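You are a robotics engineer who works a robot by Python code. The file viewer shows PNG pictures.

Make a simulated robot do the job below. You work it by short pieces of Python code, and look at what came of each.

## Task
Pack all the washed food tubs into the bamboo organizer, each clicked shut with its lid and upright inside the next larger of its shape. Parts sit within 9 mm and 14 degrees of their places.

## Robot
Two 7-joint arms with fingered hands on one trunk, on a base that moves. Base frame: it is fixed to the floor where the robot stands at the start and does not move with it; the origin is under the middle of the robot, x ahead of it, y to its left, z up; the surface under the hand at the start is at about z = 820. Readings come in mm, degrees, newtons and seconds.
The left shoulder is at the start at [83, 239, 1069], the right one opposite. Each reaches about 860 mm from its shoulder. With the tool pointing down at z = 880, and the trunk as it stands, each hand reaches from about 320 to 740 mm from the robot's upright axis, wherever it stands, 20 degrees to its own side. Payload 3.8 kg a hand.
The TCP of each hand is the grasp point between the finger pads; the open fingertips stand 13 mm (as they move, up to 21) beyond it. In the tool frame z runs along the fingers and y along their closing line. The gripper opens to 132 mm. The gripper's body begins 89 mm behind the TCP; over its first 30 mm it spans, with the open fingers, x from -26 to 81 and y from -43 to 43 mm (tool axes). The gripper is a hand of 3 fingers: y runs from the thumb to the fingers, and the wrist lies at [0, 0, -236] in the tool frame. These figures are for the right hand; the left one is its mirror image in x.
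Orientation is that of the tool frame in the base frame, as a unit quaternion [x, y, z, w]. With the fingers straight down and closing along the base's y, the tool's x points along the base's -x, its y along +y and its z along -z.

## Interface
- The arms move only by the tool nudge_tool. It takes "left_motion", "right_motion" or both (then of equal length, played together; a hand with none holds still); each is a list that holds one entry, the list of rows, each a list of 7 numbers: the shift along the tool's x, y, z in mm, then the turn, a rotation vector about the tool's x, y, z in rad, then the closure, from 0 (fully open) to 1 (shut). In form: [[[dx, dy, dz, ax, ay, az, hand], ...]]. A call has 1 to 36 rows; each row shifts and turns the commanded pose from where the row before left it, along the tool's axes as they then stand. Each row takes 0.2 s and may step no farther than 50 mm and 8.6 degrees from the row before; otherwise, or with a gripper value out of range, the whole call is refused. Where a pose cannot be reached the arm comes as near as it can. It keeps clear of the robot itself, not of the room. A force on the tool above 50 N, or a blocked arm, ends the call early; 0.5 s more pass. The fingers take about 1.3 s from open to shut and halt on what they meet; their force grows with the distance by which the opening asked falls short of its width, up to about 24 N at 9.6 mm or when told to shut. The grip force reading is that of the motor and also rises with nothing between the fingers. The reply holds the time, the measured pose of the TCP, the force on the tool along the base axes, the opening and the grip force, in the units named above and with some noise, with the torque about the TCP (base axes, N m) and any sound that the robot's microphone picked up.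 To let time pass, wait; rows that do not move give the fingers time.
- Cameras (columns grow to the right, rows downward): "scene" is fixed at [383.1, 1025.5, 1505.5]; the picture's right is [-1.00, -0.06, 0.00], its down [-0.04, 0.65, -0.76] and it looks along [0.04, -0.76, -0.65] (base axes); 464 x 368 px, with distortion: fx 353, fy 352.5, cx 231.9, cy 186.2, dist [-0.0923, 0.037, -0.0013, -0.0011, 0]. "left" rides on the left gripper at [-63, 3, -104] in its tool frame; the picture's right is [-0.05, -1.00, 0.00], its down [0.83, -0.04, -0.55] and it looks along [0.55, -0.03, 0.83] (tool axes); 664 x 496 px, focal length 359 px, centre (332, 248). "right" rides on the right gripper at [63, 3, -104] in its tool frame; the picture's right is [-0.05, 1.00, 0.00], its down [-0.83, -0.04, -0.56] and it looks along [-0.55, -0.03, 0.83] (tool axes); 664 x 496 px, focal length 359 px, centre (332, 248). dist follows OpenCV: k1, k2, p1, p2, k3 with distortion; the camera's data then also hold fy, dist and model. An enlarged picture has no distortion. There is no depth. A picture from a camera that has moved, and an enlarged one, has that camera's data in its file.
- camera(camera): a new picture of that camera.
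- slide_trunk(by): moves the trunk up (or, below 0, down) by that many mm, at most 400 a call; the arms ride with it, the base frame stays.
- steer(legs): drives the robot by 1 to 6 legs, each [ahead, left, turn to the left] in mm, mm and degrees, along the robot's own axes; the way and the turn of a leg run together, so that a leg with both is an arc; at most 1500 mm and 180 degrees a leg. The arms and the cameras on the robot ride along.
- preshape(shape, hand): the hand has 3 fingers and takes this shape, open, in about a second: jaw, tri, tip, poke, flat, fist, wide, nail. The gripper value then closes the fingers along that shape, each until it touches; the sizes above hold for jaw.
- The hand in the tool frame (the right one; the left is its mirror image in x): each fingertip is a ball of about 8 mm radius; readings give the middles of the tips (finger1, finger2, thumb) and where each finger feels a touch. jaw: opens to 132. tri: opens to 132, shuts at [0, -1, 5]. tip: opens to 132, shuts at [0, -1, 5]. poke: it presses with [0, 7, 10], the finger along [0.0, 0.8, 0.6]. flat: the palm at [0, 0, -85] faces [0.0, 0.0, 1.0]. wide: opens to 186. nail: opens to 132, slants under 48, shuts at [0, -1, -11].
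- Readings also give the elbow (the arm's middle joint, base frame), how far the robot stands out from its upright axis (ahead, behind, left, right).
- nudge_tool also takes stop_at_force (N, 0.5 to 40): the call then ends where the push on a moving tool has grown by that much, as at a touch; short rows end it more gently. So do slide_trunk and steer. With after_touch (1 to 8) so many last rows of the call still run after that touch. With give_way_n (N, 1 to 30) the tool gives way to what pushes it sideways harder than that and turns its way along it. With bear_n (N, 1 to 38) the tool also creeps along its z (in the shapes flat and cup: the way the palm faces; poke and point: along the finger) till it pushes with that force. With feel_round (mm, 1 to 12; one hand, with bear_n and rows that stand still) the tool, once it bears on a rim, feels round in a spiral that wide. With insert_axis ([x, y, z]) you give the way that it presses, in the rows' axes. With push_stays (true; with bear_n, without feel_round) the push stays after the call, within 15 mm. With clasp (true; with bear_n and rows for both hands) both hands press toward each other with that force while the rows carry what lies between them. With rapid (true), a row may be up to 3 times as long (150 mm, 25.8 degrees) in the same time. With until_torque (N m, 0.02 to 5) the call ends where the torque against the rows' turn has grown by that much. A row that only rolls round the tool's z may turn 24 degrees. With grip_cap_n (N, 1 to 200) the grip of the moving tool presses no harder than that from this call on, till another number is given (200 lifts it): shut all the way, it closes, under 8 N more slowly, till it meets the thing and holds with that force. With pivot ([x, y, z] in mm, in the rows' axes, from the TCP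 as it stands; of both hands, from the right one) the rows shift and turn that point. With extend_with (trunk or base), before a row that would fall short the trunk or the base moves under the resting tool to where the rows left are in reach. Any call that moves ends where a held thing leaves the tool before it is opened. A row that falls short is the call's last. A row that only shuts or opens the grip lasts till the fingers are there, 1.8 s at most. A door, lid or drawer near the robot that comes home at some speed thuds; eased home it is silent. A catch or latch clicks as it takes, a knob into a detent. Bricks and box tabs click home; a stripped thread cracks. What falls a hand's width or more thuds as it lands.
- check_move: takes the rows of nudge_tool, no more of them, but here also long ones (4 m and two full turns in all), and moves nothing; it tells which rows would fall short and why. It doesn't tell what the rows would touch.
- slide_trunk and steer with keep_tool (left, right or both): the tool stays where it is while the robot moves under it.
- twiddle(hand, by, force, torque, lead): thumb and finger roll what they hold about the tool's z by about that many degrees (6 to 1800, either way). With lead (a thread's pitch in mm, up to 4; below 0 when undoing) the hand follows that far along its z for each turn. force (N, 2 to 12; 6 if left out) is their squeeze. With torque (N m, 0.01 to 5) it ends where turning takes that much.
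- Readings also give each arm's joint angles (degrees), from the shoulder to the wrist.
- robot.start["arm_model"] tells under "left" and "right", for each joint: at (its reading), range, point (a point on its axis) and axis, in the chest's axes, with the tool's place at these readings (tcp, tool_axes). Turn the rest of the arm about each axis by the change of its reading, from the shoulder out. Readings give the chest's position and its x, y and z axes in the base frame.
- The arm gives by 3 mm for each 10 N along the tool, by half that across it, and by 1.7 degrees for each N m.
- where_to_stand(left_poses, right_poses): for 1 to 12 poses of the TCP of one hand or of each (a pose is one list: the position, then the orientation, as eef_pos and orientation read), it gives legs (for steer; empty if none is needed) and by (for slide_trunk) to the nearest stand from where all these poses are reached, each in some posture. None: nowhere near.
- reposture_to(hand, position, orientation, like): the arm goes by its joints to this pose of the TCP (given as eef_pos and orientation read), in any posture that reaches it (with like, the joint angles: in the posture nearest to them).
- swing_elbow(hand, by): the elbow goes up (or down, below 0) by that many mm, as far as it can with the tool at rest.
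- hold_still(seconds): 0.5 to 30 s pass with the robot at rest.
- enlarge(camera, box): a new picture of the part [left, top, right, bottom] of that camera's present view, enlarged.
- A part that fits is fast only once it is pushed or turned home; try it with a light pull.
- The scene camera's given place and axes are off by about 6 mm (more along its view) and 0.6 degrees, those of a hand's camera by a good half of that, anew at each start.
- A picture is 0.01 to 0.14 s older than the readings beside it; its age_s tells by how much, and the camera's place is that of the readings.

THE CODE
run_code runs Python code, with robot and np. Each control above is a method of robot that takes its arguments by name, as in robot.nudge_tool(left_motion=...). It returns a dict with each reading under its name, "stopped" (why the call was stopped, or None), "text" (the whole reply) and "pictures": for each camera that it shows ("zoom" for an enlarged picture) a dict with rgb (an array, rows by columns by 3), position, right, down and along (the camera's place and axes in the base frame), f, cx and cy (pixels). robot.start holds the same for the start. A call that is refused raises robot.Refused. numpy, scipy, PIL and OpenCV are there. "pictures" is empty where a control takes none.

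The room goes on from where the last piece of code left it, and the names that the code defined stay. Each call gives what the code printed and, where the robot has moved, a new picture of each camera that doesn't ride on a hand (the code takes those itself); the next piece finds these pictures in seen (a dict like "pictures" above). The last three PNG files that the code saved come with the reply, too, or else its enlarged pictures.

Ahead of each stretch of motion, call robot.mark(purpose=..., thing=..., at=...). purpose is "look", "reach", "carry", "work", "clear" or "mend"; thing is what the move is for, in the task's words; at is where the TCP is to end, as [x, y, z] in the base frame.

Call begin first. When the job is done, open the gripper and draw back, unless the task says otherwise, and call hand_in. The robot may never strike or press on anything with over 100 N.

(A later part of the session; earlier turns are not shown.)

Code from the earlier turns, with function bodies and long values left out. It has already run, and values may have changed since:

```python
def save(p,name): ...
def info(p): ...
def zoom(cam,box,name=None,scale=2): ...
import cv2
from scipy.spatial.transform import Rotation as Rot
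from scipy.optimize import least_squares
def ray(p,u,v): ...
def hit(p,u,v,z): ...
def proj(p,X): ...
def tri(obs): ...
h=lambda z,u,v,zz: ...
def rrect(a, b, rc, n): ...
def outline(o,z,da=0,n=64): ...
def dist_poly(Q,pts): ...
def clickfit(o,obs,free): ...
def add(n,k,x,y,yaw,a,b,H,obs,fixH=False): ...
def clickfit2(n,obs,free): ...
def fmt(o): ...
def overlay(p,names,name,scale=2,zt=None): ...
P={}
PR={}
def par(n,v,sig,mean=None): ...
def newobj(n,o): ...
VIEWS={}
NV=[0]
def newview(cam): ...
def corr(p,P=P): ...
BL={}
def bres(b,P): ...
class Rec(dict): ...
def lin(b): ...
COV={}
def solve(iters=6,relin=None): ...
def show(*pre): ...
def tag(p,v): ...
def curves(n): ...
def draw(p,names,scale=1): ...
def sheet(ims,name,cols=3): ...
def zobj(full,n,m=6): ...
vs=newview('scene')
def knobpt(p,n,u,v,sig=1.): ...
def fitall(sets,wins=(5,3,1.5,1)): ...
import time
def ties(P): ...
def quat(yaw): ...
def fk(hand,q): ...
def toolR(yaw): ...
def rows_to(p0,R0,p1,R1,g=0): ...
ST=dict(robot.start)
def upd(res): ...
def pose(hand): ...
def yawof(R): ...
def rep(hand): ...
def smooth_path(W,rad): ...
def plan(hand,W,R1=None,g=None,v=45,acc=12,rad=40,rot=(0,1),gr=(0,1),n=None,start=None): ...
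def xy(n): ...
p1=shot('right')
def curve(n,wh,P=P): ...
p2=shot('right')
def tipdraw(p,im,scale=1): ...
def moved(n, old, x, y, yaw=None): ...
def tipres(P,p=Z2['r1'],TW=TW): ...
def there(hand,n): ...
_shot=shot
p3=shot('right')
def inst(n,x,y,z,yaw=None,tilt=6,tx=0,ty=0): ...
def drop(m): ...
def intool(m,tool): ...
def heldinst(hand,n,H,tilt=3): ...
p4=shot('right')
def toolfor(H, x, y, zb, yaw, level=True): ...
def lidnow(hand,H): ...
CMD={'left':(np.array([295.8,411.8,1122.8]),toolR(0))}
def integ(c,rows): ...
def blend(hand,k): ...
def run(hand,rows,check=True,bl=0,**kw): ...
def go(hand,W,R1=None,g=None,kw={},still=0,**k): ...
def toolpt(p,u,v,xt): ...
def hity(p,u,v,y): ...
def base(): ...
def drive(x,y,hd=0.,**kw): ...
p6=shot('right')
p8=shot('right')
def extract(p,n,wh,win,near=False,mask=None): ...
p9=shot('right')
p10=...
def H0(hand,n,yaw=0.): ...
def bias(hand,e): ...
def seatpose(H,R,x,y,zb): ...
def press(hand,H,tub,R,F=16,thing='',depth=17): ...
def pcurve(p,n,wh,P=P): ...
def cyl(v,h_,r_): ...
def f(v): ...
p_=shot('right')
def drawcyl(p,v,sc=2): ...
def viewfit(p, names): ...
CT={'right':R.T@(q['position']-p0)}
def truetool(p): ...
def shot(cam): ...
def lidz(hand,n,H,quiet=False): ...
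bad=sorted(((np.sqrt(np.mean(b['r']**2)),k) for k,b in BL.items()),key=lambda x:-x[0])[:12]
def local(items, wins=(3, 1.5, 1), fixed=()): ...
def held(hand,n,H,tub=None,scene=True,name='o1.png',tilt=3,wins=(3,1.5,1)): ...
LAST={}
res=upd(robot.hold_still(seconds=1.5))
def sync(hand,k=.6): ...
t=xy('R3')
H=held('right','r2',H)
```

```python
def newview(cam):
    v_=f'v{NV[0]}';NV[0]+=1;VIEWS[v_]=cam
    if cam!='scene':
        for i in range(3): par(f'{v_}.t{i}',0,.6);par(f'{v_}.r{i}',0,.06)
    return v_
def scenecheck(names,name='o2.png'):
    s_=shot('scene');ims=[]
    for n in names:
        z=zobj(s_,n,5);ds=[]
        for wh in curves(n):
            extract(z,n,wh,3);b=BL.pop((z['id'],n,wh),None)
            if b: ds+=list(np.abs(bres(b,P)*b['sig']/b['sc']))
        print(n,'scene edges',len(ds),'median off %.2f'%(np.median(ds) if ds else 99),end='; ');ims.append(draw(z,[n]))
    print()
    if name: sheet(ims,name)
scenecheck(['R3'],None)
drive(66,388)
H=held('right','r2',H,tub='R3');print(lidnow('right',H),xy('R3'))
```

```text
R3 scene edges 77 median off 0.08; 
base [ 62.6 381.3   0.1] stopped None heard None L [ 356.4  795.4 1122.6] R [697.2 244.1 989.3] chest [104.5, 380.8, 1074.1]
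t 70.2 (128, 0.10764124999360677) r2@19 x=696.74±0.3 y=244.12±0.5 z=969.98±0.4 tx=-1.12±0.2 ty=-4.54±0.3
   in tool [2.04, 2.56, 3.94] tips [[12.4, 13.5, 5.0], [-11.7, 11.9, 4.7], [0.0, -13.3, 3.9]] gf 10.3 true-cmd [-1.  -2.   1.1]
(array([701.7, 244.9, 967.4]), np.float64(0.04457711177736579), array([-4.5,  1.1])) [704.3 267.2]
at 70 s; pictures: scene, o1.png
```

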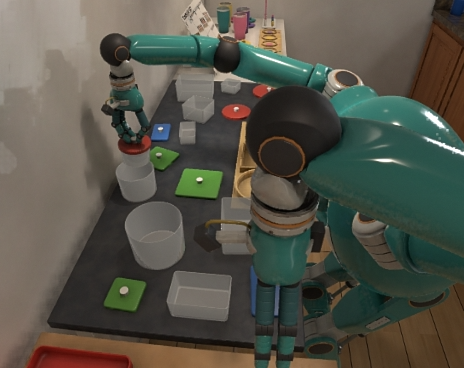

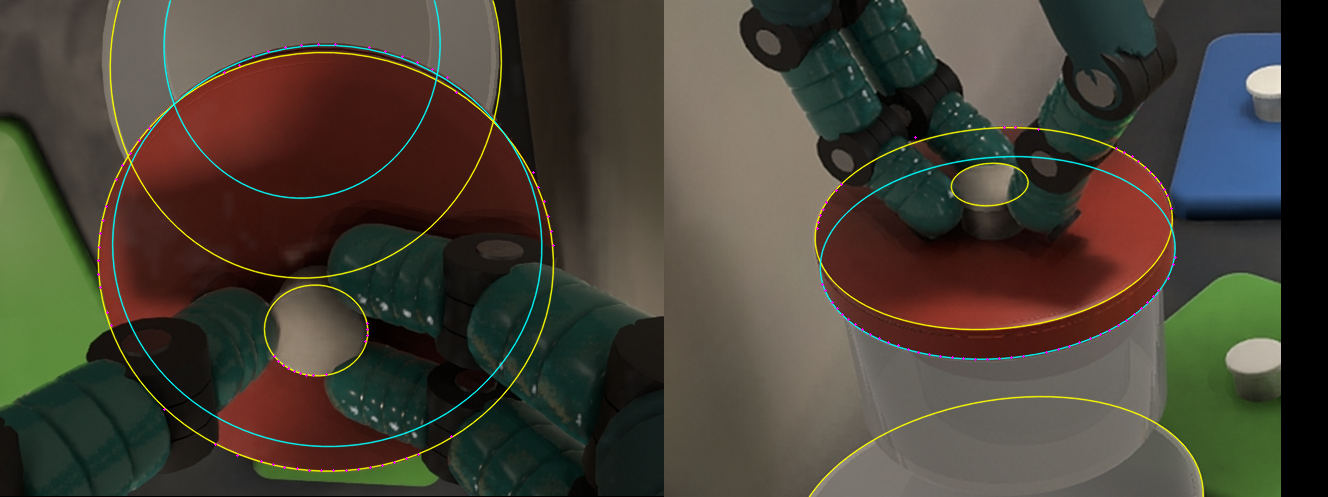

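```python
WOFF=np.zeros(3);OFF={'left':np.zeros(3),'right':np.zeros(3)};MASK=[None]
_extract=extract
def extract(p,n,wh,win,near=False,mask=None):
    if mask is None and MASK[0] is not None and n not in MASK[0]:
        poly=np.vstack([pcurve(p,mm,w)[0] for mm in MASK[0] for w in'tb']).astype(np.float32);hull=cv2.convexHull(poly)
        mask=lambda q:cv2.pointPolygonTest(hull,(float(q[0]),float(q[1])),True)>-6
    return _extract(p,n,wh,win,near,mask)
def camR(p): return np.stack([p['right'],p['down'],p['along']],1)
def shot(cam,sig=1.):
    time.sleep(.3);p=_shot(cam)
    if cam in CT:
        t_=camR(p).T@WOFF
        for i in range(3): par(f"{p['v']}.t{i}",t_[i],sig);PR[f"{p['v']}.r{i}"]=(0,.06 if sig<=1 else .12)
        p['reading']=p['tool'];p['tool']=(truetool(p),p['tool'][1])
    return p
def settle(hand,p):
    global WOFF
    p['tool']=(truetool(p),p['tool'][1]);LAST[hand]=p;OFF[hand]=p['tool'][0]-p['reading'][0]
    WOFF=camR(p)@np.array([P[f"{p['v']}.t{i}"] for i in range(3)])
def statics(p,names):
    out=[]
    for n in names:
        if pcurve(p,n,'t')[2].min()<=0: continue
        z=zobj(p,n,12)
        if z is not None: out.append((n,z))
    return out
def held(hand,n,H,st=(),scene=True,name='o1.png',tilt=3,wins=(4,2,1),sig=1.):
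    p=shot(hand,sig);m=heldinst(hand,n,H,tilt);zh=zobj(p,m,25);S_=statics(p,st);s_=shot('scene');zs=zobj(s_,m,12);MASK[0]=[m]
    q=local([(m,zh)]+([(m,zs,'tb')] if scene else [])+S_,wins,fixed=st);MASK[0]=None
    settle(hand,p);Hn=intool(m,p['tool'])
    print('t',ST['clock'],q,end=' ');show(m);print('   in tool',np.round(Hn[0],2).tolist(),'tips',ST[hand+'_fingertips'],'gf',ST[hand+'_grip_force'],'true-cmd',p['tool'][0]-CMD[hand][0],'WOFF',WOFF)
    if name: sheet([draw(zh,[m]+list(st[:1]),1),draw(zs,[m]+list(st[:1]),1.33)]+[draw(z,[a]) for a,z in S_[:2]],name,2)
    drop(m);BL.clear();return Hn
def lidnow(hand,H):
    p0,R=pose(hand);p0=p0+OFF[hand];Rl=R@H[1];c=p0+R@H[0]-18*Rl[:,2]
    return c,round(float(np.degrees(np.arctan2(Rl[1,0],Rl[0,0]))),2),np.degrees(Rl[:2,2])
def heldinst(hand,n,H,tilt=3):
    p0,R=pose(hand);p0=p0+OFF[hand];c=p0+R@H[0];Rl=R@H[1];nz=Rl[:,2]
    return inst(n,c[0],c[1],c[2]-18,np.degrees(np.arctan2(Rl[1,0],Rl[0,0])),tilt,-np.degrees(nz[1]),np.degrees(nz[0]))
H=held('right','r2',H,st=('R3','s3','s2'),sig=3);print(lidnow('right',H),xy('R3'))
```

```text
t 70.2 (261, 0.06090723961075333) r2@20 x=697.33±0.1 y=242.01±0.2 z=968.56±0.2 tx=-1.25±0.2 ty=-4.78±0.3
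   in tool [2.31, 2.6, 3.76] tips [[12.4, 13.5, 5.0], [-11.7, 11.9, 4.7], [0.0, -13.3, 3.9]] gf 10.3 true-cmd [-0.6 -4.4 -0.5] WOFF [-1.5 -3.5 -1.2]
(array([698.8, 241.6, 968.6]), 0.05, array([-4.8,  1.3])) [704.3 267.2]
at 70 s; pictures: o1.png
```

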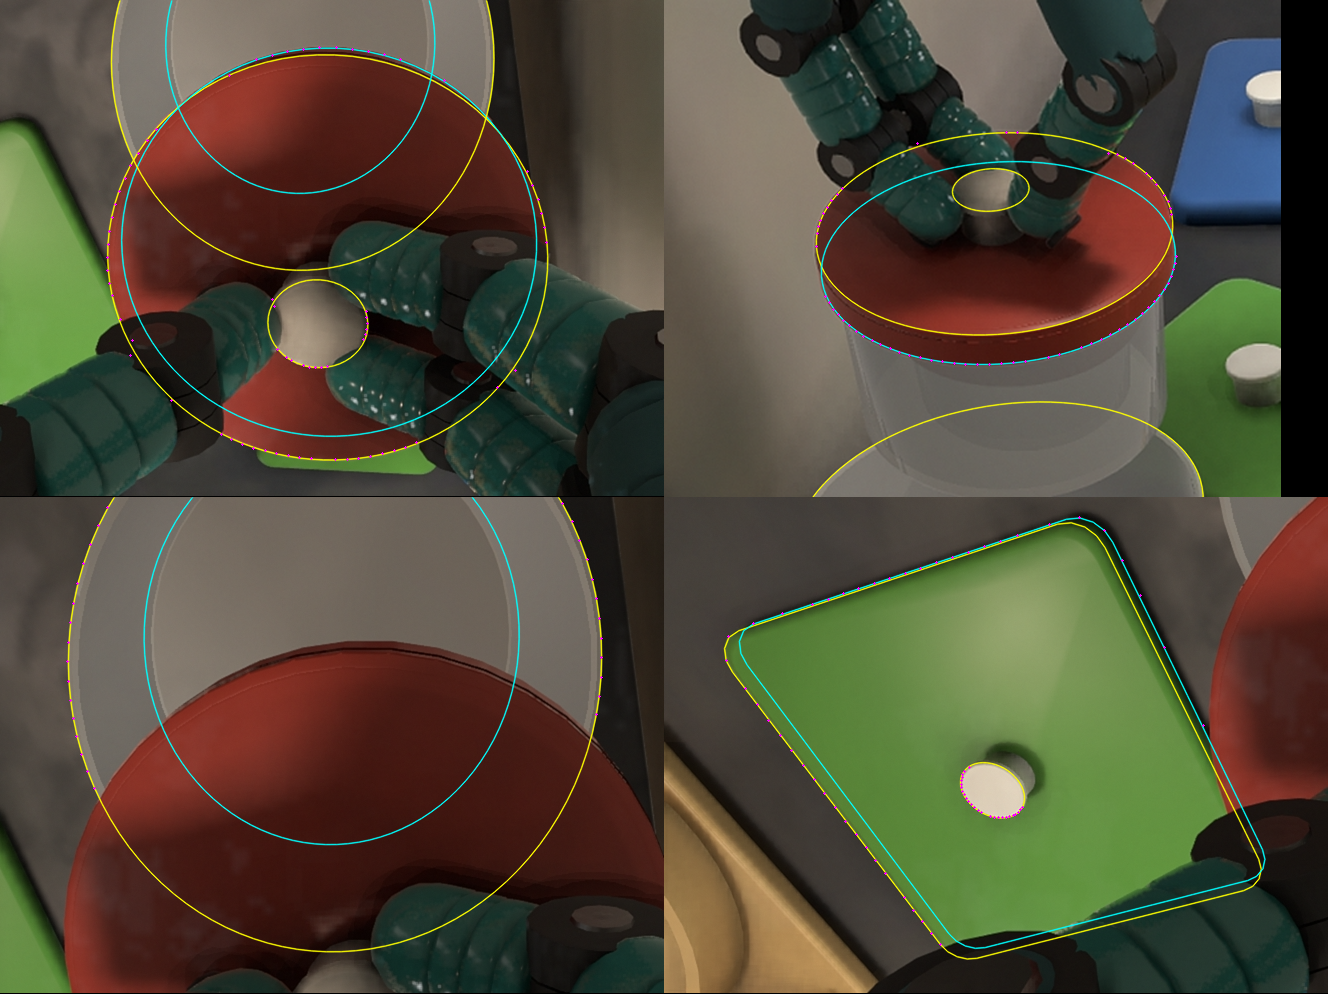

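```python
def levelled(H,R,k=1.,yaw=None):
    Rl=R@H[1];nz=Rl[:,2];w=np.cross(nz,[0,0,1]);R2=Rot.from_rotvec(w*k).as_matrix()@R
    if yaw is not None:
        Rl=R2@H[1];R2=Rot.from_euler('z',yaw-np.degrees(np.arctan2(Rl[1,0],Rl[0,0])),degrees=True).as_matrix()@R2
    return R2
def nestpose(H,R,x,y,zb,hb):
    # tool position with the middle of the hanging tub over x,y and the lid's lower edge at zb
    Rl=R@H[1];pt=seatpose(H,R,x,y,zb);pt[:2]+=Rl[:2,2]*hb*.6;return pt
sync('right',.8)
t=xy('R3');hb=P['R2.H']-6.3;zb=P['ZT']+3+hb;Rt=levelled(H,CMD['right'][1],.7)
pa=nestpose(H,Rt,*t,P['ZT']+P['R3.H']+hb+12,hb);pb=nestpose(H,Rt,*t,zb+7,hb);pc=nestpose(H,Rt,*t,zb-6,hb);print(pa,pb)
go('right',[pa],Rt,acc=4,v=12,still=1);print(lidnow('right',H))
H=held('right','r2',H,st=('R3','s3'),name='o1.png');c,_,tl=lidnow('right',H);print(c,tl,'bottom',c[:2]-np.radians(tl)*hb,t)
```

```text
[700.1 266.1 988.7] [700.1 266.1 906.2]
right t 71.6 pos [702.1 267.9 987.5] yaw -108.33 tilt -3.15 0.84 F [-0.3, -0.5, -0.9] T [-0.02, 0.0, -0.05] gap 10.5 gf 9.9 
   tips [[12.4, 13.5, 5.0], [-11.7, 11.9, 4.7], [0.0, -13.3, 3.9]] q [124.9, 38.8, -71.4, 46.7, 96.9, -105.1, 55.5] stopped None
   err [ 2.   1.8 -1.2] [-0.12, -0.44, 0.12] touch [[6.6, 10.4, 5.6], [-6.4, 9.4, 5.0], [0.6, -5.9, 5.0]] HEARD None
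(array([702.6, 265.7, 966.6]), 0.08, array([-1.9,  0.5]))
t 71.6 (209, 0.07145317899170552) r2@21 x=703.11±0.2 y=267.98±0.2 z=965.84±0.2 tx=-0.44±0.3 ty=-1.81±0.3
   in tool [2.14, 2.59, 3.6] tips [[12.4, 13.5, 5.0], [-11.7, 11.9, 4.7], [0.0, -13.3, 3.9]] gf 9.9 true-cmd [ 0.1  0.6 -1.1] WOFF [-1.1 -2.6  0.4]
[703.7 267.8 965.9] [-1.8  0.4] bottom [705.3 267.4] [704.3 267.2]
at 72 s; pictures: scene, o1.png
```

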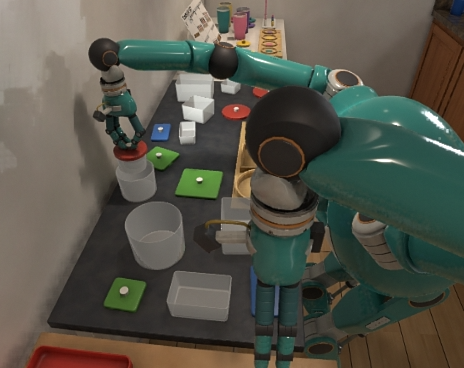

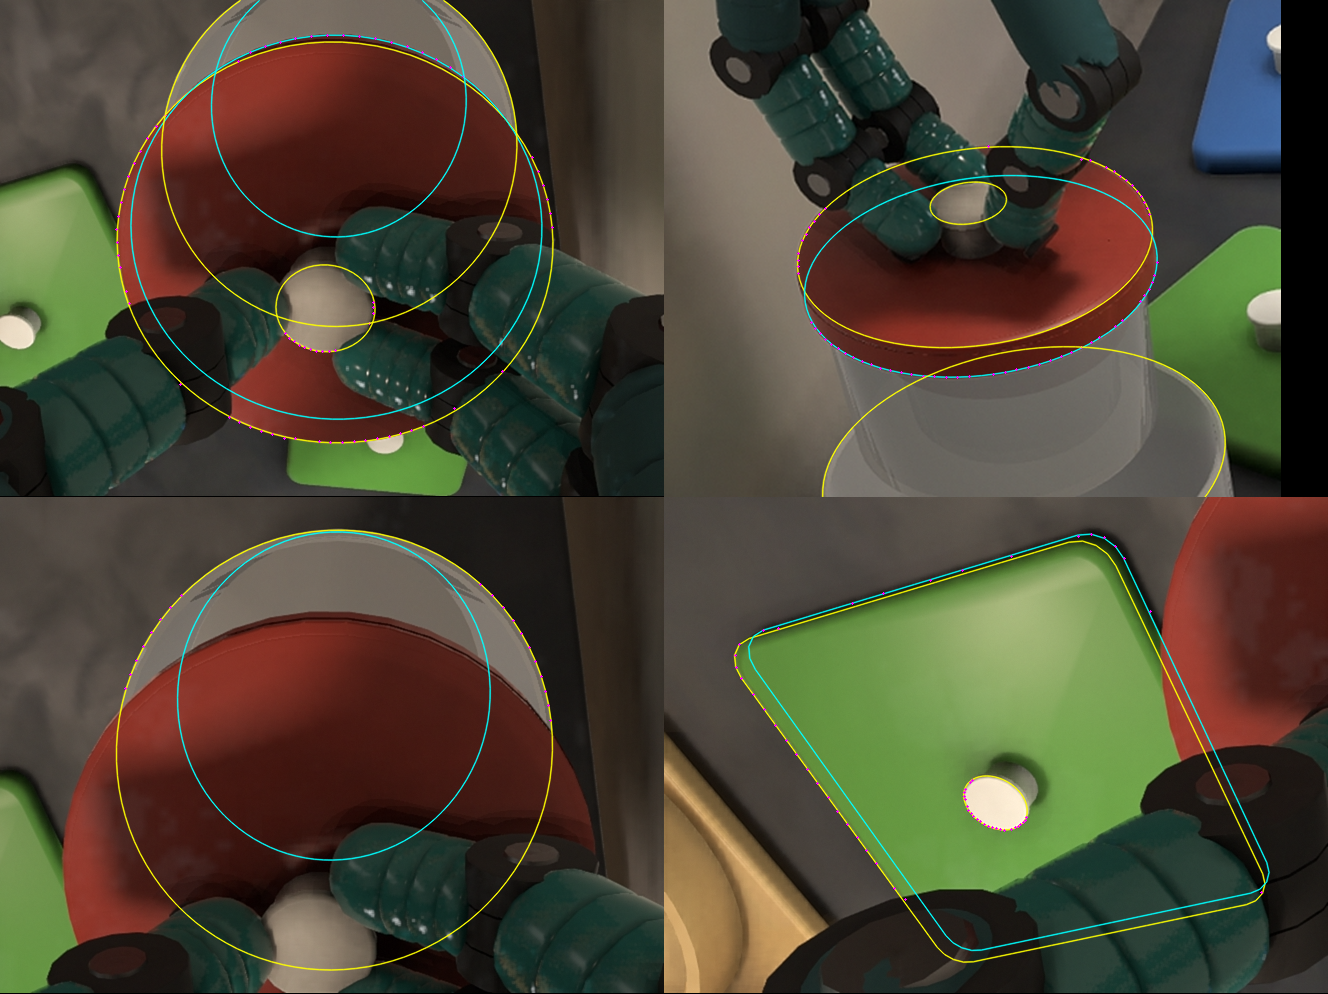

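```python
def lower_in(hand,H,R,x,y,zb,hb,v=20):
    pb=nestpose(H,R,x,y,zb+6,hb);pc=nestpose(H,R,x,y,zb-6,hb);c=CMD[hand][0]
    W=[[pb[0],pb[1],c[2]-8],pb] if c[2]-pb[2]>20 else [pb]
    go(hand,W,R,acc=5,v=v,rad=4,rot=(0,.25))
    res=go(hand,[pc],R,v=2,acc=2,kw=dict(stop_at_force=2.5));print('lid at',lidnow(hand,H),'expected z',zb);return res
def look(hand,free,st=(),inner=None,name='o1.png',sig=1.,wins=(4,2,1),scene=True):
    p=shot(hand,sig);s_=shot('scene');items=[];ims=[];m=None
    for n in free:
        PR[n+'.x']=(P[n+'.x'],10);PR[n+'.y']=(P[n+'.y'],10)
        if n+'.yaw' in P:PR[n+'.yaw']=(P[n+'.yaw'],10)
        items.append((n,zobj(p,n,18)))
        if scene: items.append((n,zobj(s_,n,6)))
    old={n:np.r_[xy(n),P.get(n+'.yaw',0)] for n in free}
    if inner:
        n,z_,yw=inner;m=inst(n,*xy(free[0]),z_,yw,tilt=0);PR[m+'.z']=(z_,1);items.append((m,items[0][1],'tk'))
    S_=statics(p,st);q=local(items+S_,wins,fixed=st);settle(hand,p)
    print(q,'WOFF',WOFF,'true-cmd',p['tool'][0]-CMD[hand][0])
    for n in free: print('  ',n,np.round(np.r_[xy(n),P.get(n+'.yaw',0)],2).tolist(),'moved',np.r_[xy(n),P.get(n+'.yaw',0)]-old[n],'sd %.2f %.2f'%(COV[n+'.x'],COV[n+'.y']))
    if m: print('   inner',np.round(xy(m)-xy(free[0]),1),'z',round(P[m+'.z'],1),'yaw',round(P.get(m+'.yaw',0),1))
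    ims=[draw(it[1],[it[0]]+([m] if m and it[0]==free[0] else []),1 if it[1]['v']!=vs else 1.33) for it in items+S_[:2] if it[0]!=m and it[1] is not None]
    if name: sheet(ims[:4],name,2)
    if m: drop(m)
    BL.clear();return p
sync('right')
res=lower_in('right',H,Rt,*t,zb,hb)
if res['stopped'] and abs(lidnow('right',H)[0][2]-zb)<4:
    robot.mark(purpose='clear',thing='second round tub',at=[680,250,975])
    run('right',[[0,0,0,0,0,0,.8]])
    p0=CMD['right'][0]
    go('right',[p0+[0,0,40],[688,245,975]],-85,.72,acc=8,v=30,rad=20,gr=(.4,1),rot=(.35,1))
    look('right',['R3'],st=('s3','s2'),inner=('r2',zb,0))
```

```text
right t 73.4 pos [703.5 267.5 905.5] yaw -108.50 tilt -3.65 0.76 F [-0.3, 0.3, -1.6] T [-0.01, -0.02, 0.03] gap 10.5 gf 10.2 
   tips [[12.4, 13.5, 5.0], [-11.7, 11.9, 4.7], [0.0, -13.3, 3.9]] q [116.5, 39.6, -71.0, 52.8, 94.0, -98.5, 57.9] stopped None
   err [3.3 1.3 0.5] [-0.21, 0.07, -0.03] touch [[7.2, 9.5, 5.6], [-7.5, 9.1, 4.4], [0.1, -5.8, 5.0]] HEARD None
right t 74.9 pos [703.1 267.1 899.7] yaw -108.34 tilt -3.72 0.85 F [-0.4, -0.7, 0.6] T [-0.01, 0.04, -0.02] gap 10.5 gf 9.3 
   tips [[12.4, 13.5, 5.0], [-11.7, 11.9, 4.7], [0.0, -13.3, 3.9]] q [117.3, 40.3, -73.4, 53.8, 95.9, -97.1, 58.3] stopped stopped in row 5 (right hand): the force on the tool changed by as much as was asked; the commanded pose now lies on the row's line, as far along as the tool got
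   err [2.9 0.9 0.1] [-0.11, 0.14, 0.13] touch [[7.6, 10.2, 4.8], [-6.7, 9.1, 3.6], [-0.1, -5.9, 5.6]] HEARD None
lid at (array([704.5, 267. , 878. ]), 0.01, array([-1.2,  0.4])) expected z 877.2701024939377
right t 76.4 pos [702.2 266.5 899.7] yaw -108.40 tilt -3.49 0.73 F [-0.3, 0.7, 3.4] T [-0.04, -0.05, 0.02] gap 28.2 gf 0.0 
   tips [[11.7, 24.6, 4.9], [-12.4, 22.6, 4.8], [0.5, -22.3, 4.8]] q [117.3, 40.5, -73.4, 54.1, 95.8, -97.0, 58.4] stopped None
   err [2.  0.3 0.1] [-0.23, -0.09, 0.06] touch [[13.1, 22.9, 14.0], [-9.0, 22.3, 14.2], None] HEARD None
right t 78.4 pos [691.1 245.5 973.9] yaw -84.89 tilt 0.01 -0.16 F [-0.2, -0.7, 0.8] T [-0.02, 0.02, 0.02] gap 35.2 gf 0.2 
   tips [[12.4, 25.7, 5.3], [-12.0, 27.9, 6.2], [-0.4, -27.4, 3.2]] q [121.7, 46.8, -69.5, 61.8, 95.1, -102.6, 38.1] stopped None
   err [ 3.1  0.5 -1.1] [-0.16, -0.01, 0.11] touch None HEARD None
(403, 0.0739118432762388) WOFF [-0.9 -2.7  0.4] true-cmd [ 1.5 -0.9 -0.7]
   R3 [704.3, 267.2, 0.0] moved [0. 0. 0.] sd 0.12 0.15
   inner [ 0.5 -0.7] z 876.6 yaw 0
at 78 s; pictures: scene, o1.png
```

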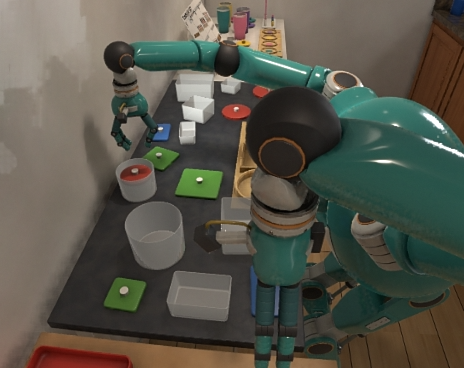

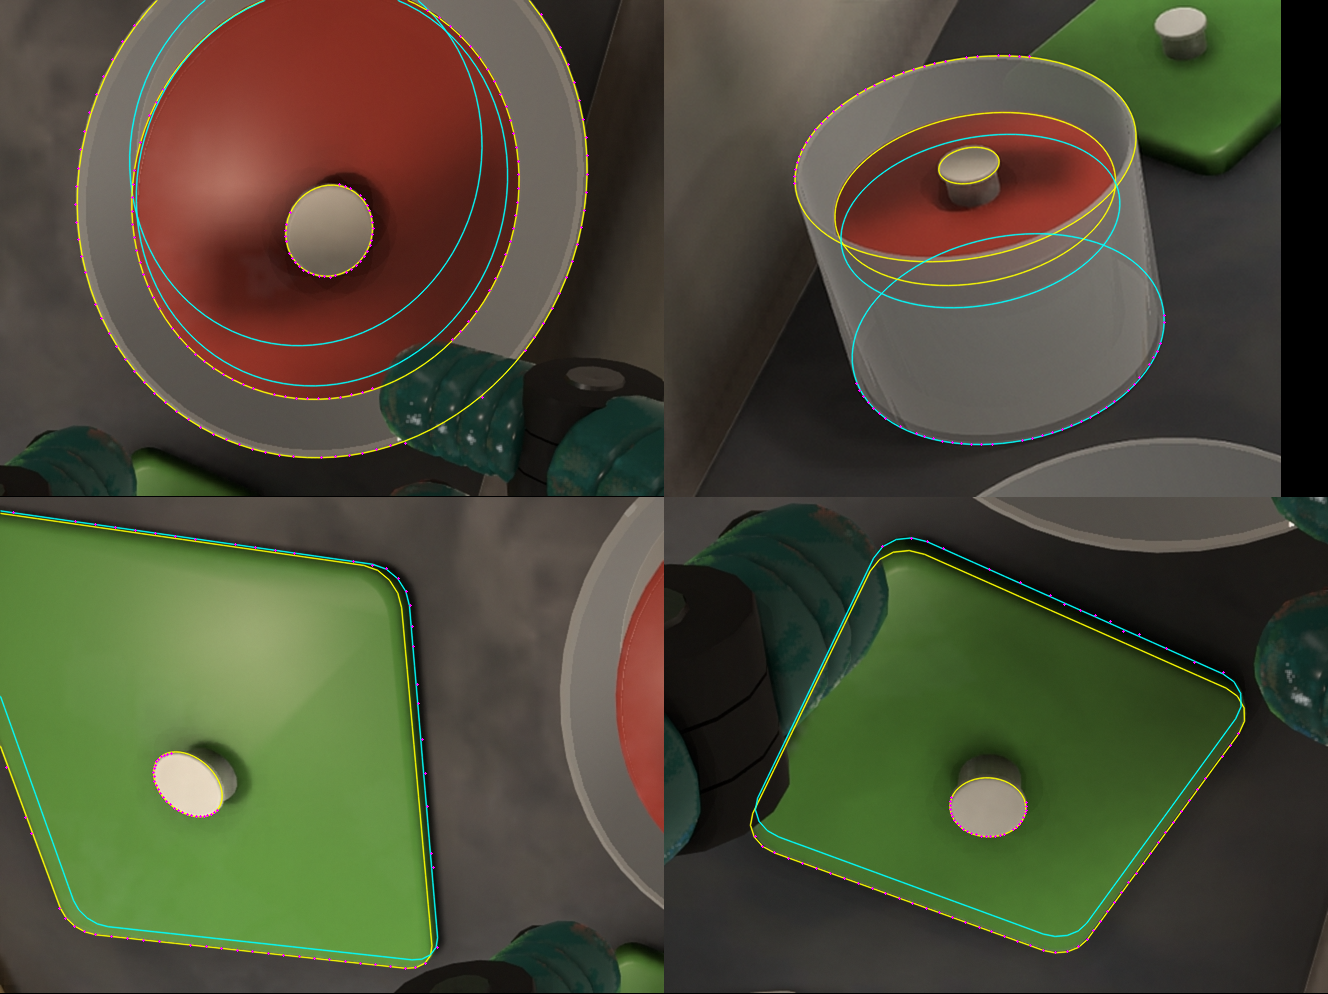

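```python
def approach(hand,n,yaw,thing,via=(),st=(),hz=878,rad=110,sig=1.,g=.72):
    t=xy(n);robot.mark(purpose='reach',thing=thing,at=[float(t[0]),float(t[1]),845.])
    c=CMD[hand][0];d=c[:2]-t;d=d/np.linalg.norm(d)
    go(hand,list(via)+[[*(t+d*12),hz+50],[*t,hz]],yaw,g,rad=[rad]*len(via)+[60],rot=(0,.92))
    return look(hand,[n],st=st,sig=sig)
def grasp(hand,n,cap=10,dz=0):
    sync(hand,.7);t=xy(n);R=CMD[hand][1];t=t-(R@np.array([GX[hand],.5,0]))[:2];zt=P['ZT']+9.8+dz
    go(hand,[[*t,zt+30],[*t,zt+16.5]],None,.78,acc=5,v=15,rad=8)
    p=shot(hand);z=zobj(p,n,12);d=[]
    extract(z,n,'k',4);b=BL.pop((z['id'],n,'k'),None);d=np.abs(bres(b,P)*b['sig']/b['sc']) if b else [9]
    print('knob check',len(d),np.median(d),'true-target',p['tool'][0]-[*t,zt+16.5])
    if len(d)<8 or np.median(d)>2.2: sheet([draw(z,[n])],'o1.png');raise RuntimeError('lid not there')
    e=np.clip((t-p['tool'][0][:2]),-2,2)*.6
    res=go(hand,[[*(t+e),zt+7]],None,v=1.6,acc=1.6,kw=dict(stop_at_force=3))
    if not res['stopped']: raise RuntimeError('no touch')
    run(hand,[[0,0,0,0,0,0,1.]],grip_cap_n=cap)
GX={'right':1.,'left':-1.}
sync('right')
approach('right','r3',-45,'third round lid',st=('b3','S1'),sig=2)
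```

```text
right t 81.9 pos [ 442.7 -209.7  875.7] yaw -45.03 tilt 0.19 0.17 F [0.0, 0.0, -0.5] T [0.0, 0.0, 0.0] gap 35.4 gf 0.0 
   tips [[12.4, 25.7, 5.3], [-12.0, 27.9, 6.2], [-0.4, -27.4, 3.2]] q [88.2, 121.1, -78.2, 95.4, 111.4, -74.6, -49.9] stopped None
   err [ 2.7 -0.6 -2.3] [0.17, -0.19, -0.03] touch None HEARD None
(213, 0.08816129955777437) WOFF [-0.4 -1.1 -0.5] true-cmd [ 1.8 -0.5 -1.6]
   r3 [440.03, -209.16, 0.0] moved [ 0.  -0.1  0. ] sd 0.12 0.17
at 82 s; pictures: scene, o1.png
```

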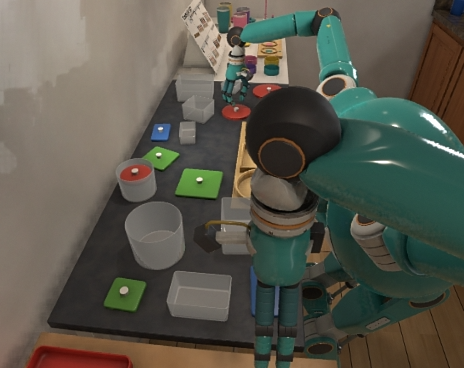

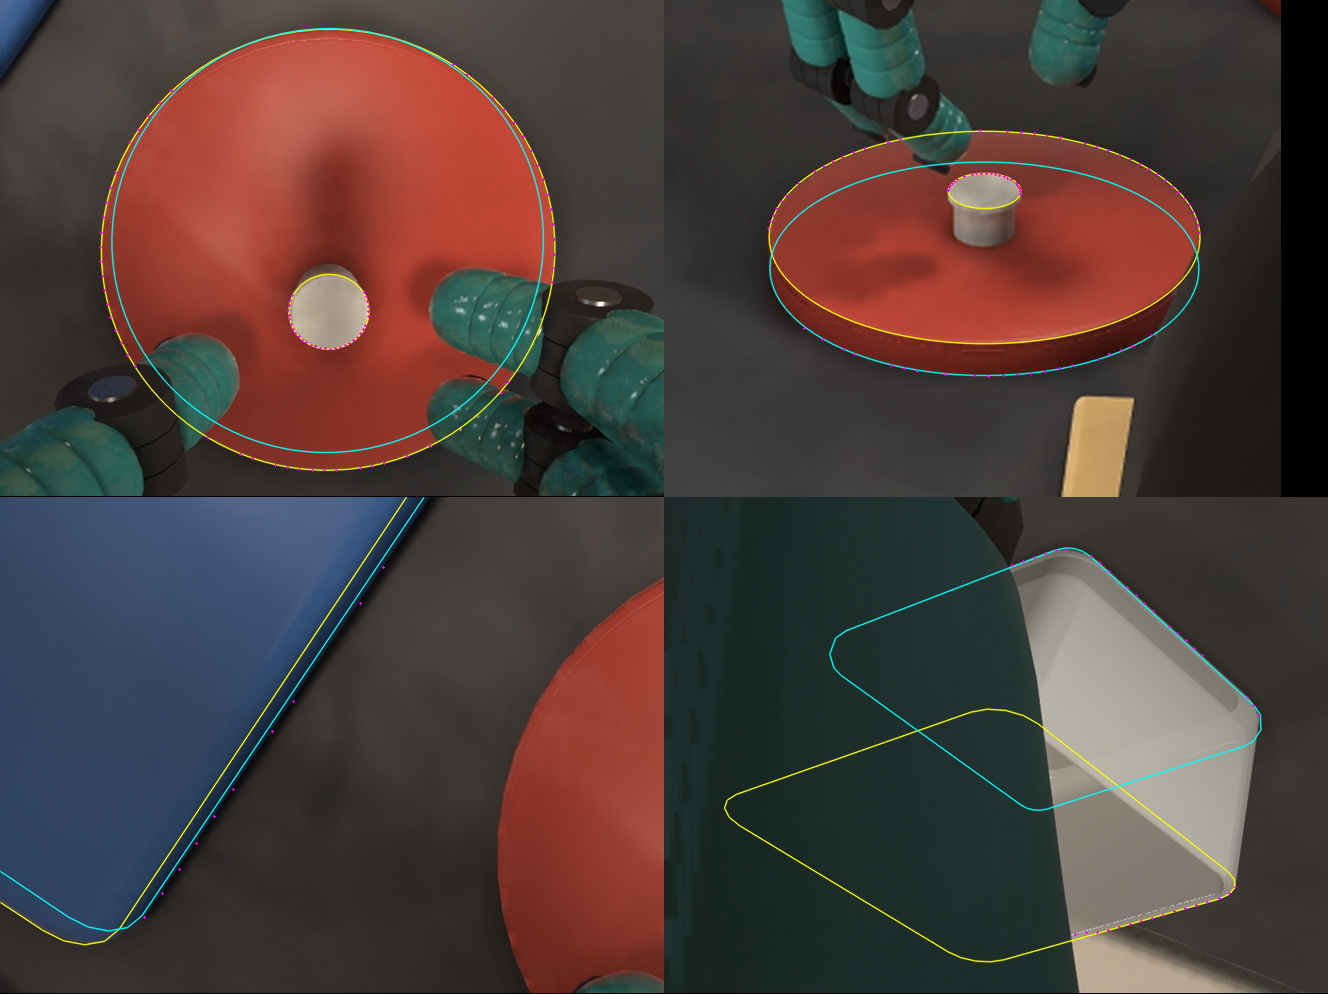

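```python
def H0(hand,n,yaw=0.):
    p0,R=pose(hand);return np.array([2*GX[hand],1.5,3.5]),R.T@Rot.from_euler('z',yaw,degrees=True).as_matrix()
grasp('right','r3')
H=H0('right','r3');t=xy('R3');zr=P['ZT']+P['R3.H'];Rt=toolR(-45)
pt=seatpose(H,Rt,t[0],t[1],zr+10)
robot.mark(purpose='carry',thing='third round lid',at=[t[0],t[1],zr+16])
p0=CMD['right'][0]
go('right',[[p0[0],p0[1],925],[pt[0],pt[1],pt[2]+25],pt],Rt,acc=10,v=45,rad=[60,25])
H=held('right','r3',H,st=('R3','s3','s2'),sig=2);print(lidnow('right',H),t,zr)
```

```text
right t 83.0 pos [ 441.4 -209.4  849.9] yaw -45.03 tilt 0.19 0.17 F [0.3, 0.8, 0.5] T [0.01, 0.02, 0.0] gap 30.1 gf 0.0 
   tips [[11.6, 23.0, 5.7], [-11.3, 22.8, 5.6], [0.0, -23.6, 3.6]] q [86.2, 119.8, -80.6, 95.9, 111.1, -69.9, -49.8] stopped None
   err [1.  0.8 0.6] [0.17, -0.19, -0.03] touch None HEARD None
knob check 30 1.2142184958239615 true-target [-0.1  1.8 -1.4]
right t 84.7 pos [ 441.9 -207.6  843.7] yaw -45.03 tilt 0.19 0.17 F [-0.4, 1.2, 0.0] T [-0.02, 0.01, 0.02] gap 30.8 gf 0.0 
   tips [[11.6, 23.0, 5.7], [-11.3, 22.8, 5.6], [-0.6, -24.4, 3.8]] q [85.8, 119.6, -80.9, 96.0, 111.1, -69.1, -49.7] stopped stopped in row 6 (right hand): the force on the tool changed by as much as was asked; the commanded pose now lies on the row's line, as far along as the tool got
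   err [ 1.5  3.2 -0.4] [0.17, -0.19, -0.03] touch None HEARD None
right t 85.4 pos [ 441.9 -207.8  843.8] yaw -45.03 tilt 0.19 0.17 F [0.2, -0.4, 0.0] T [-0.02, 0.0, 0.0] gap 17.3 gf 0.1 
   tips [[12.1, 16.6, 4.7], [-11.1, 15.1, 4.9], [0.0, -17.2, 3.7]] q [85.8, 119.6, -80.9, 96.0, 111.1, -69.1, -49.7] stopped None
   err [ 1.5  3.  -0.3] [0.17, -0.19, -0.03] touch [None, None, [0.8, -15.1, 9.3]] HEARD None
right t 89.4 pos [704.3 267.3 935.3] yaw -45.03 tilt 0.19 0.17 F [-0.2, -0.3, -0.6] T [-0.01, 0.0, -0.02] gap 10.2 gf 10.5 
   tips [[11.8, 8.6, 4.9], [-11.5, 11.2, 4.5], [0.0, -15.1, 4.3]] q [117.7, 41.5, -66.3, 57.6, 89.7, -100.8, -2.4] stopped None
   err [-0.4  2.5  0.3] [0.17, -0.19, -0.03] touch [[6.5, 6.4, 5.1], [-8.3, 7.2, 6.3], [0.5, -8.1, 6.1]] HEARD None
t 89.4 (130, 0.09163227122803372) r3@23 x=702.88±0.3 y=268.98±0.4 z=911.89±0.4 tx=4.89±0.3 ty=3.69±0.4
   in tool [1.57, 0.02, 5.0] tips [[11.8, 8.6, 4.9], [-11.5, 11.2, 4.5], [0.0, -15.1, 4.3]] gf 10.5 true-cmd [-0.8  3.1 -0.1] WOFF [ 0.7 -1.   0.1]
(array([701.7, 270.5, 912. ]), 0.16, array([ 3.7, -4.9])) [704.3 267.2] 903.4657520563919
at 89 s; pictures: scene, o1.png
```

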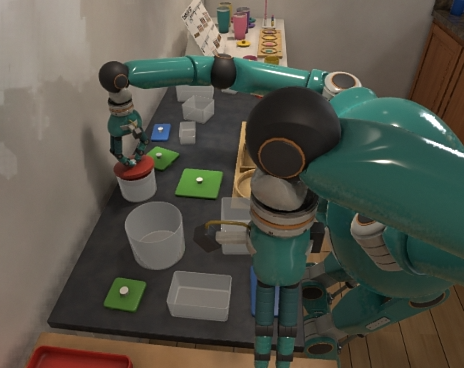

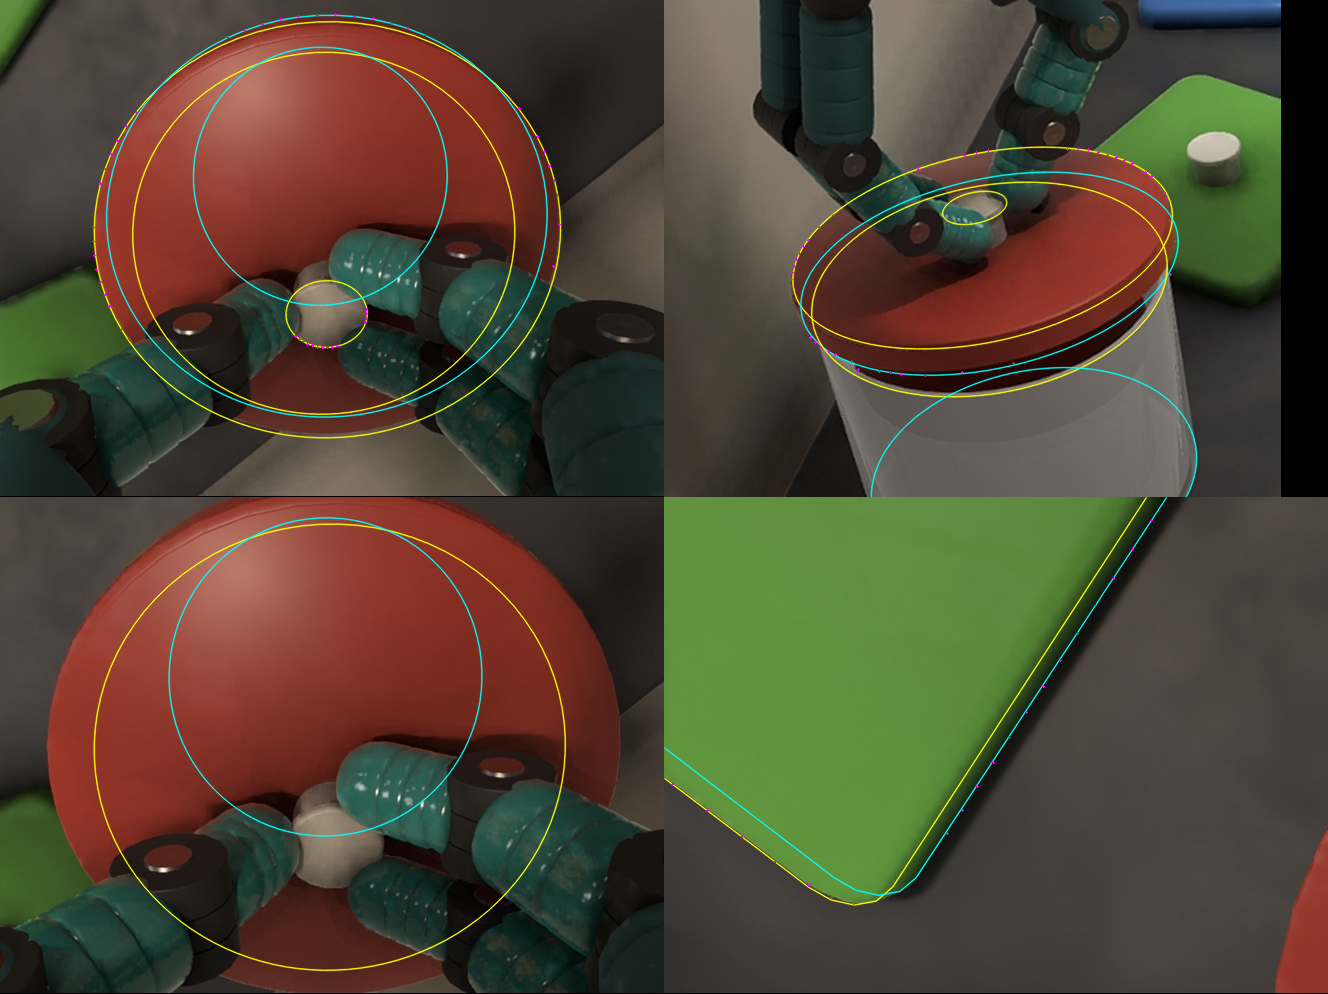

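```python
sync('right',.8)
Rt=levelled(H,CMD['right'][1],.75)
go('right',[seatpose(H,Rt,t[0],t[1],zr+5)],Rt,acc=2,v=3,still=1)
H=held('right','r3',H,st=('s3','s2'),name=None);print(lidnow('right',H),t,zr)
sync('right',.6)
res=press('right',H,'R3',Rt,thing='third round lid',F=17,depth=18)
s_=shot('scene');zs=zobj(s_,'R3',10);p_=shot('right');zh=zobj(p_,'R3',25);sheet([draw(zh,['R3']),draw(zs,['R3'],1.33)],'o1.png')
```

```text
right t 90.4 pos [707.5 266.1 933. ] yaw -44.98 tilt 2.81 -3.39 F [-0.3, 0.0, 0.0] T [-0.02, 0.0, -0.02] gap 10.2 gf 10.0 
   tips [[11.8, 8.6, 4.9], [-11.5, 11.2, 4.5], [0.0, -15.1, 4.3]] q [118.1, 41.6, -67.8, 60.7, 86.9, -100.5, 0.0] stopped None
   err [2.1 0.1 1.4] [0.13, 0.1, 0.03] touch [[6.2, 6.0, 5.9], [-8.2, 6.6, 6.1], [0.2, -7.9, 5.7]] HEARD None
t 90.4 (165, 0.1467288569275425) r3@24 x=705.18±0.2 y=266.69±0.3 z=908.98±0.3 tx=1.67±0.2 ty=2.14±0.2
   in tool [1.6, 0.29, 6.06] tips [[11.8, 8.6, 4.9], [-11.5, 11.2, 4.5], [0.0, -15.1, 4.3]] gf 10.0 true-cmd [ 0.4 -0.3  1.6] WOFF [ 0.1 -1.3  0.4]
(array([704.5, 267.2, 909. ]), 0.03, array([ 2.1, -1.7])) [704.3 267.2] 903.4657520563919
right t 93.0 pos [705.6 265.  918.2] yaw -44.97 tilt 3.11 -3.27 F [0.2, -2.4, 13.5] T [0.01, 0.04, -0.03] gap 11.4 gf 9.5 
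   tips [[12.3, 9.5, 5.0], [-11.5, 11.2, 4.5], [0.0, -15.1, 4.3]] q [117.8, 42.4, -70.0, 62.3, 87.9, -98.1, 0.8] stopped None
   err [ 0.  -0.8  8.6] [0.26, -0.2, 0.05] touch [[10.4, 6.1, 7.7], [-8.5, 7.3, 4.3], [0.6, -11.7, 6.7]] HEARD None
lid (array([702.7, 266.2, 894.2]), 0.05, array([ 1.8, -1.8])) rim [704.3 267.2] 903.4657520563919
at 93 s; pictures: scene, o1.png
```

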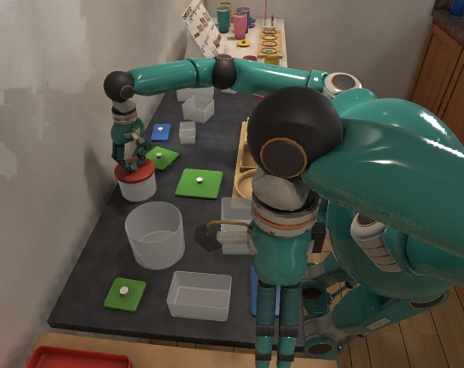

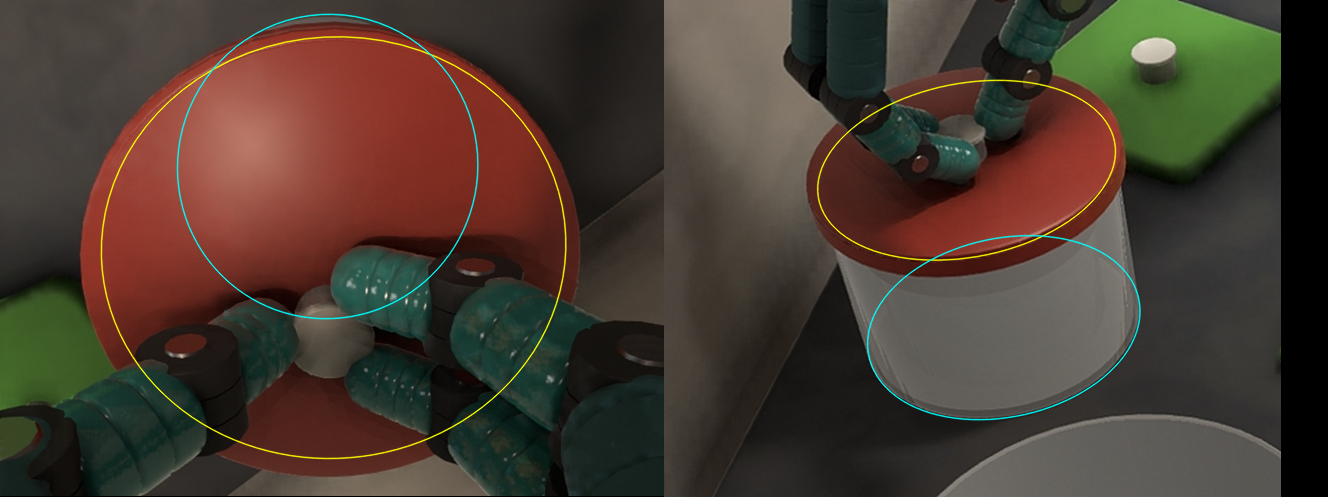

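```python
def seated(hand,n,tub,yaw=0.,name='o1.png'):
    p=shot(hand,2);s_=shot('scene');m=inst(n,*xy(tub),P['ZT']+P[tub+'.H']-6,yaw,tilt=3);zh=zobj(p,m,25);zs=zobj(s_,m,14);zt=zobj(s_,tub,6)
    q=local([(m,zh),(m,zs,'tb')]);settle(hand,p);show(m);print('  tub',xy(tub),P.get(tub+'.yaw'),'rim-lid',P['ZT']+P[tub+'.H']-P[m+'.z'],'in tool',intool(m,p['tool'])[0],q)
    o=dict(d=xy(m)-xy(tub),depth=P['ZT']+P[tub+'.H']-P[m+'.z'],tilt=np.hypot(P[m+'.tx'],P[m+'.ty']),xy=xy(m),H=intool(m,p['tool']),yaw=P.get(m+'.yaw',0))
    if name: sheet([draw(zh,[m]),draw(zt,[m,tub],1.33)],name)
    drop(m);BL.clear();return o
o=seated('right','r3','R3')
if o['tilt']<1.5 and o['depth']>3.5:
    res=go('right',[CMD['right'][0]+[0,0,-6]],None,v=1.5,acc=1.5,kw=dict(stop_at_force=10))
```

```text
r3@25 x=705.25±0.5 y=265.06±1.2 z=896.43±1.0 tx=0.46±0.2 ty=0.32±0.2
  tub [704.3 267.2] None rim-lid 7.031603726353637 in tool [0.9 0.  3.3] (141, 0.07089854321173288)
right t 94.0 pos [705.1 266.7 916.8] yaw -44.97 tilt 3.15 -3.16 F [0.1, -1.0, 20.7] T [-0.01, 0.1, -0.03] gap 12.3 gf 10.3 
   tips [[12.3, 9.5, 5.0], [-12.5, 11.1, 3.0], [-0.4, -15.4, 2.9]] q [117.6, 42.4, -69.9, 62.3, 87.8, -98.0, 0.8] stopped None
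   err [-0.5  0.9 13.2] [0.36, -0.25, 0.05] touch [[12.5, 6.0, 8.1], [-8.0, 7.1, 4.8], [1.8, -11.5, 8.7]] HEARD snap
at 94 s; pictures: scene, o1.png
```

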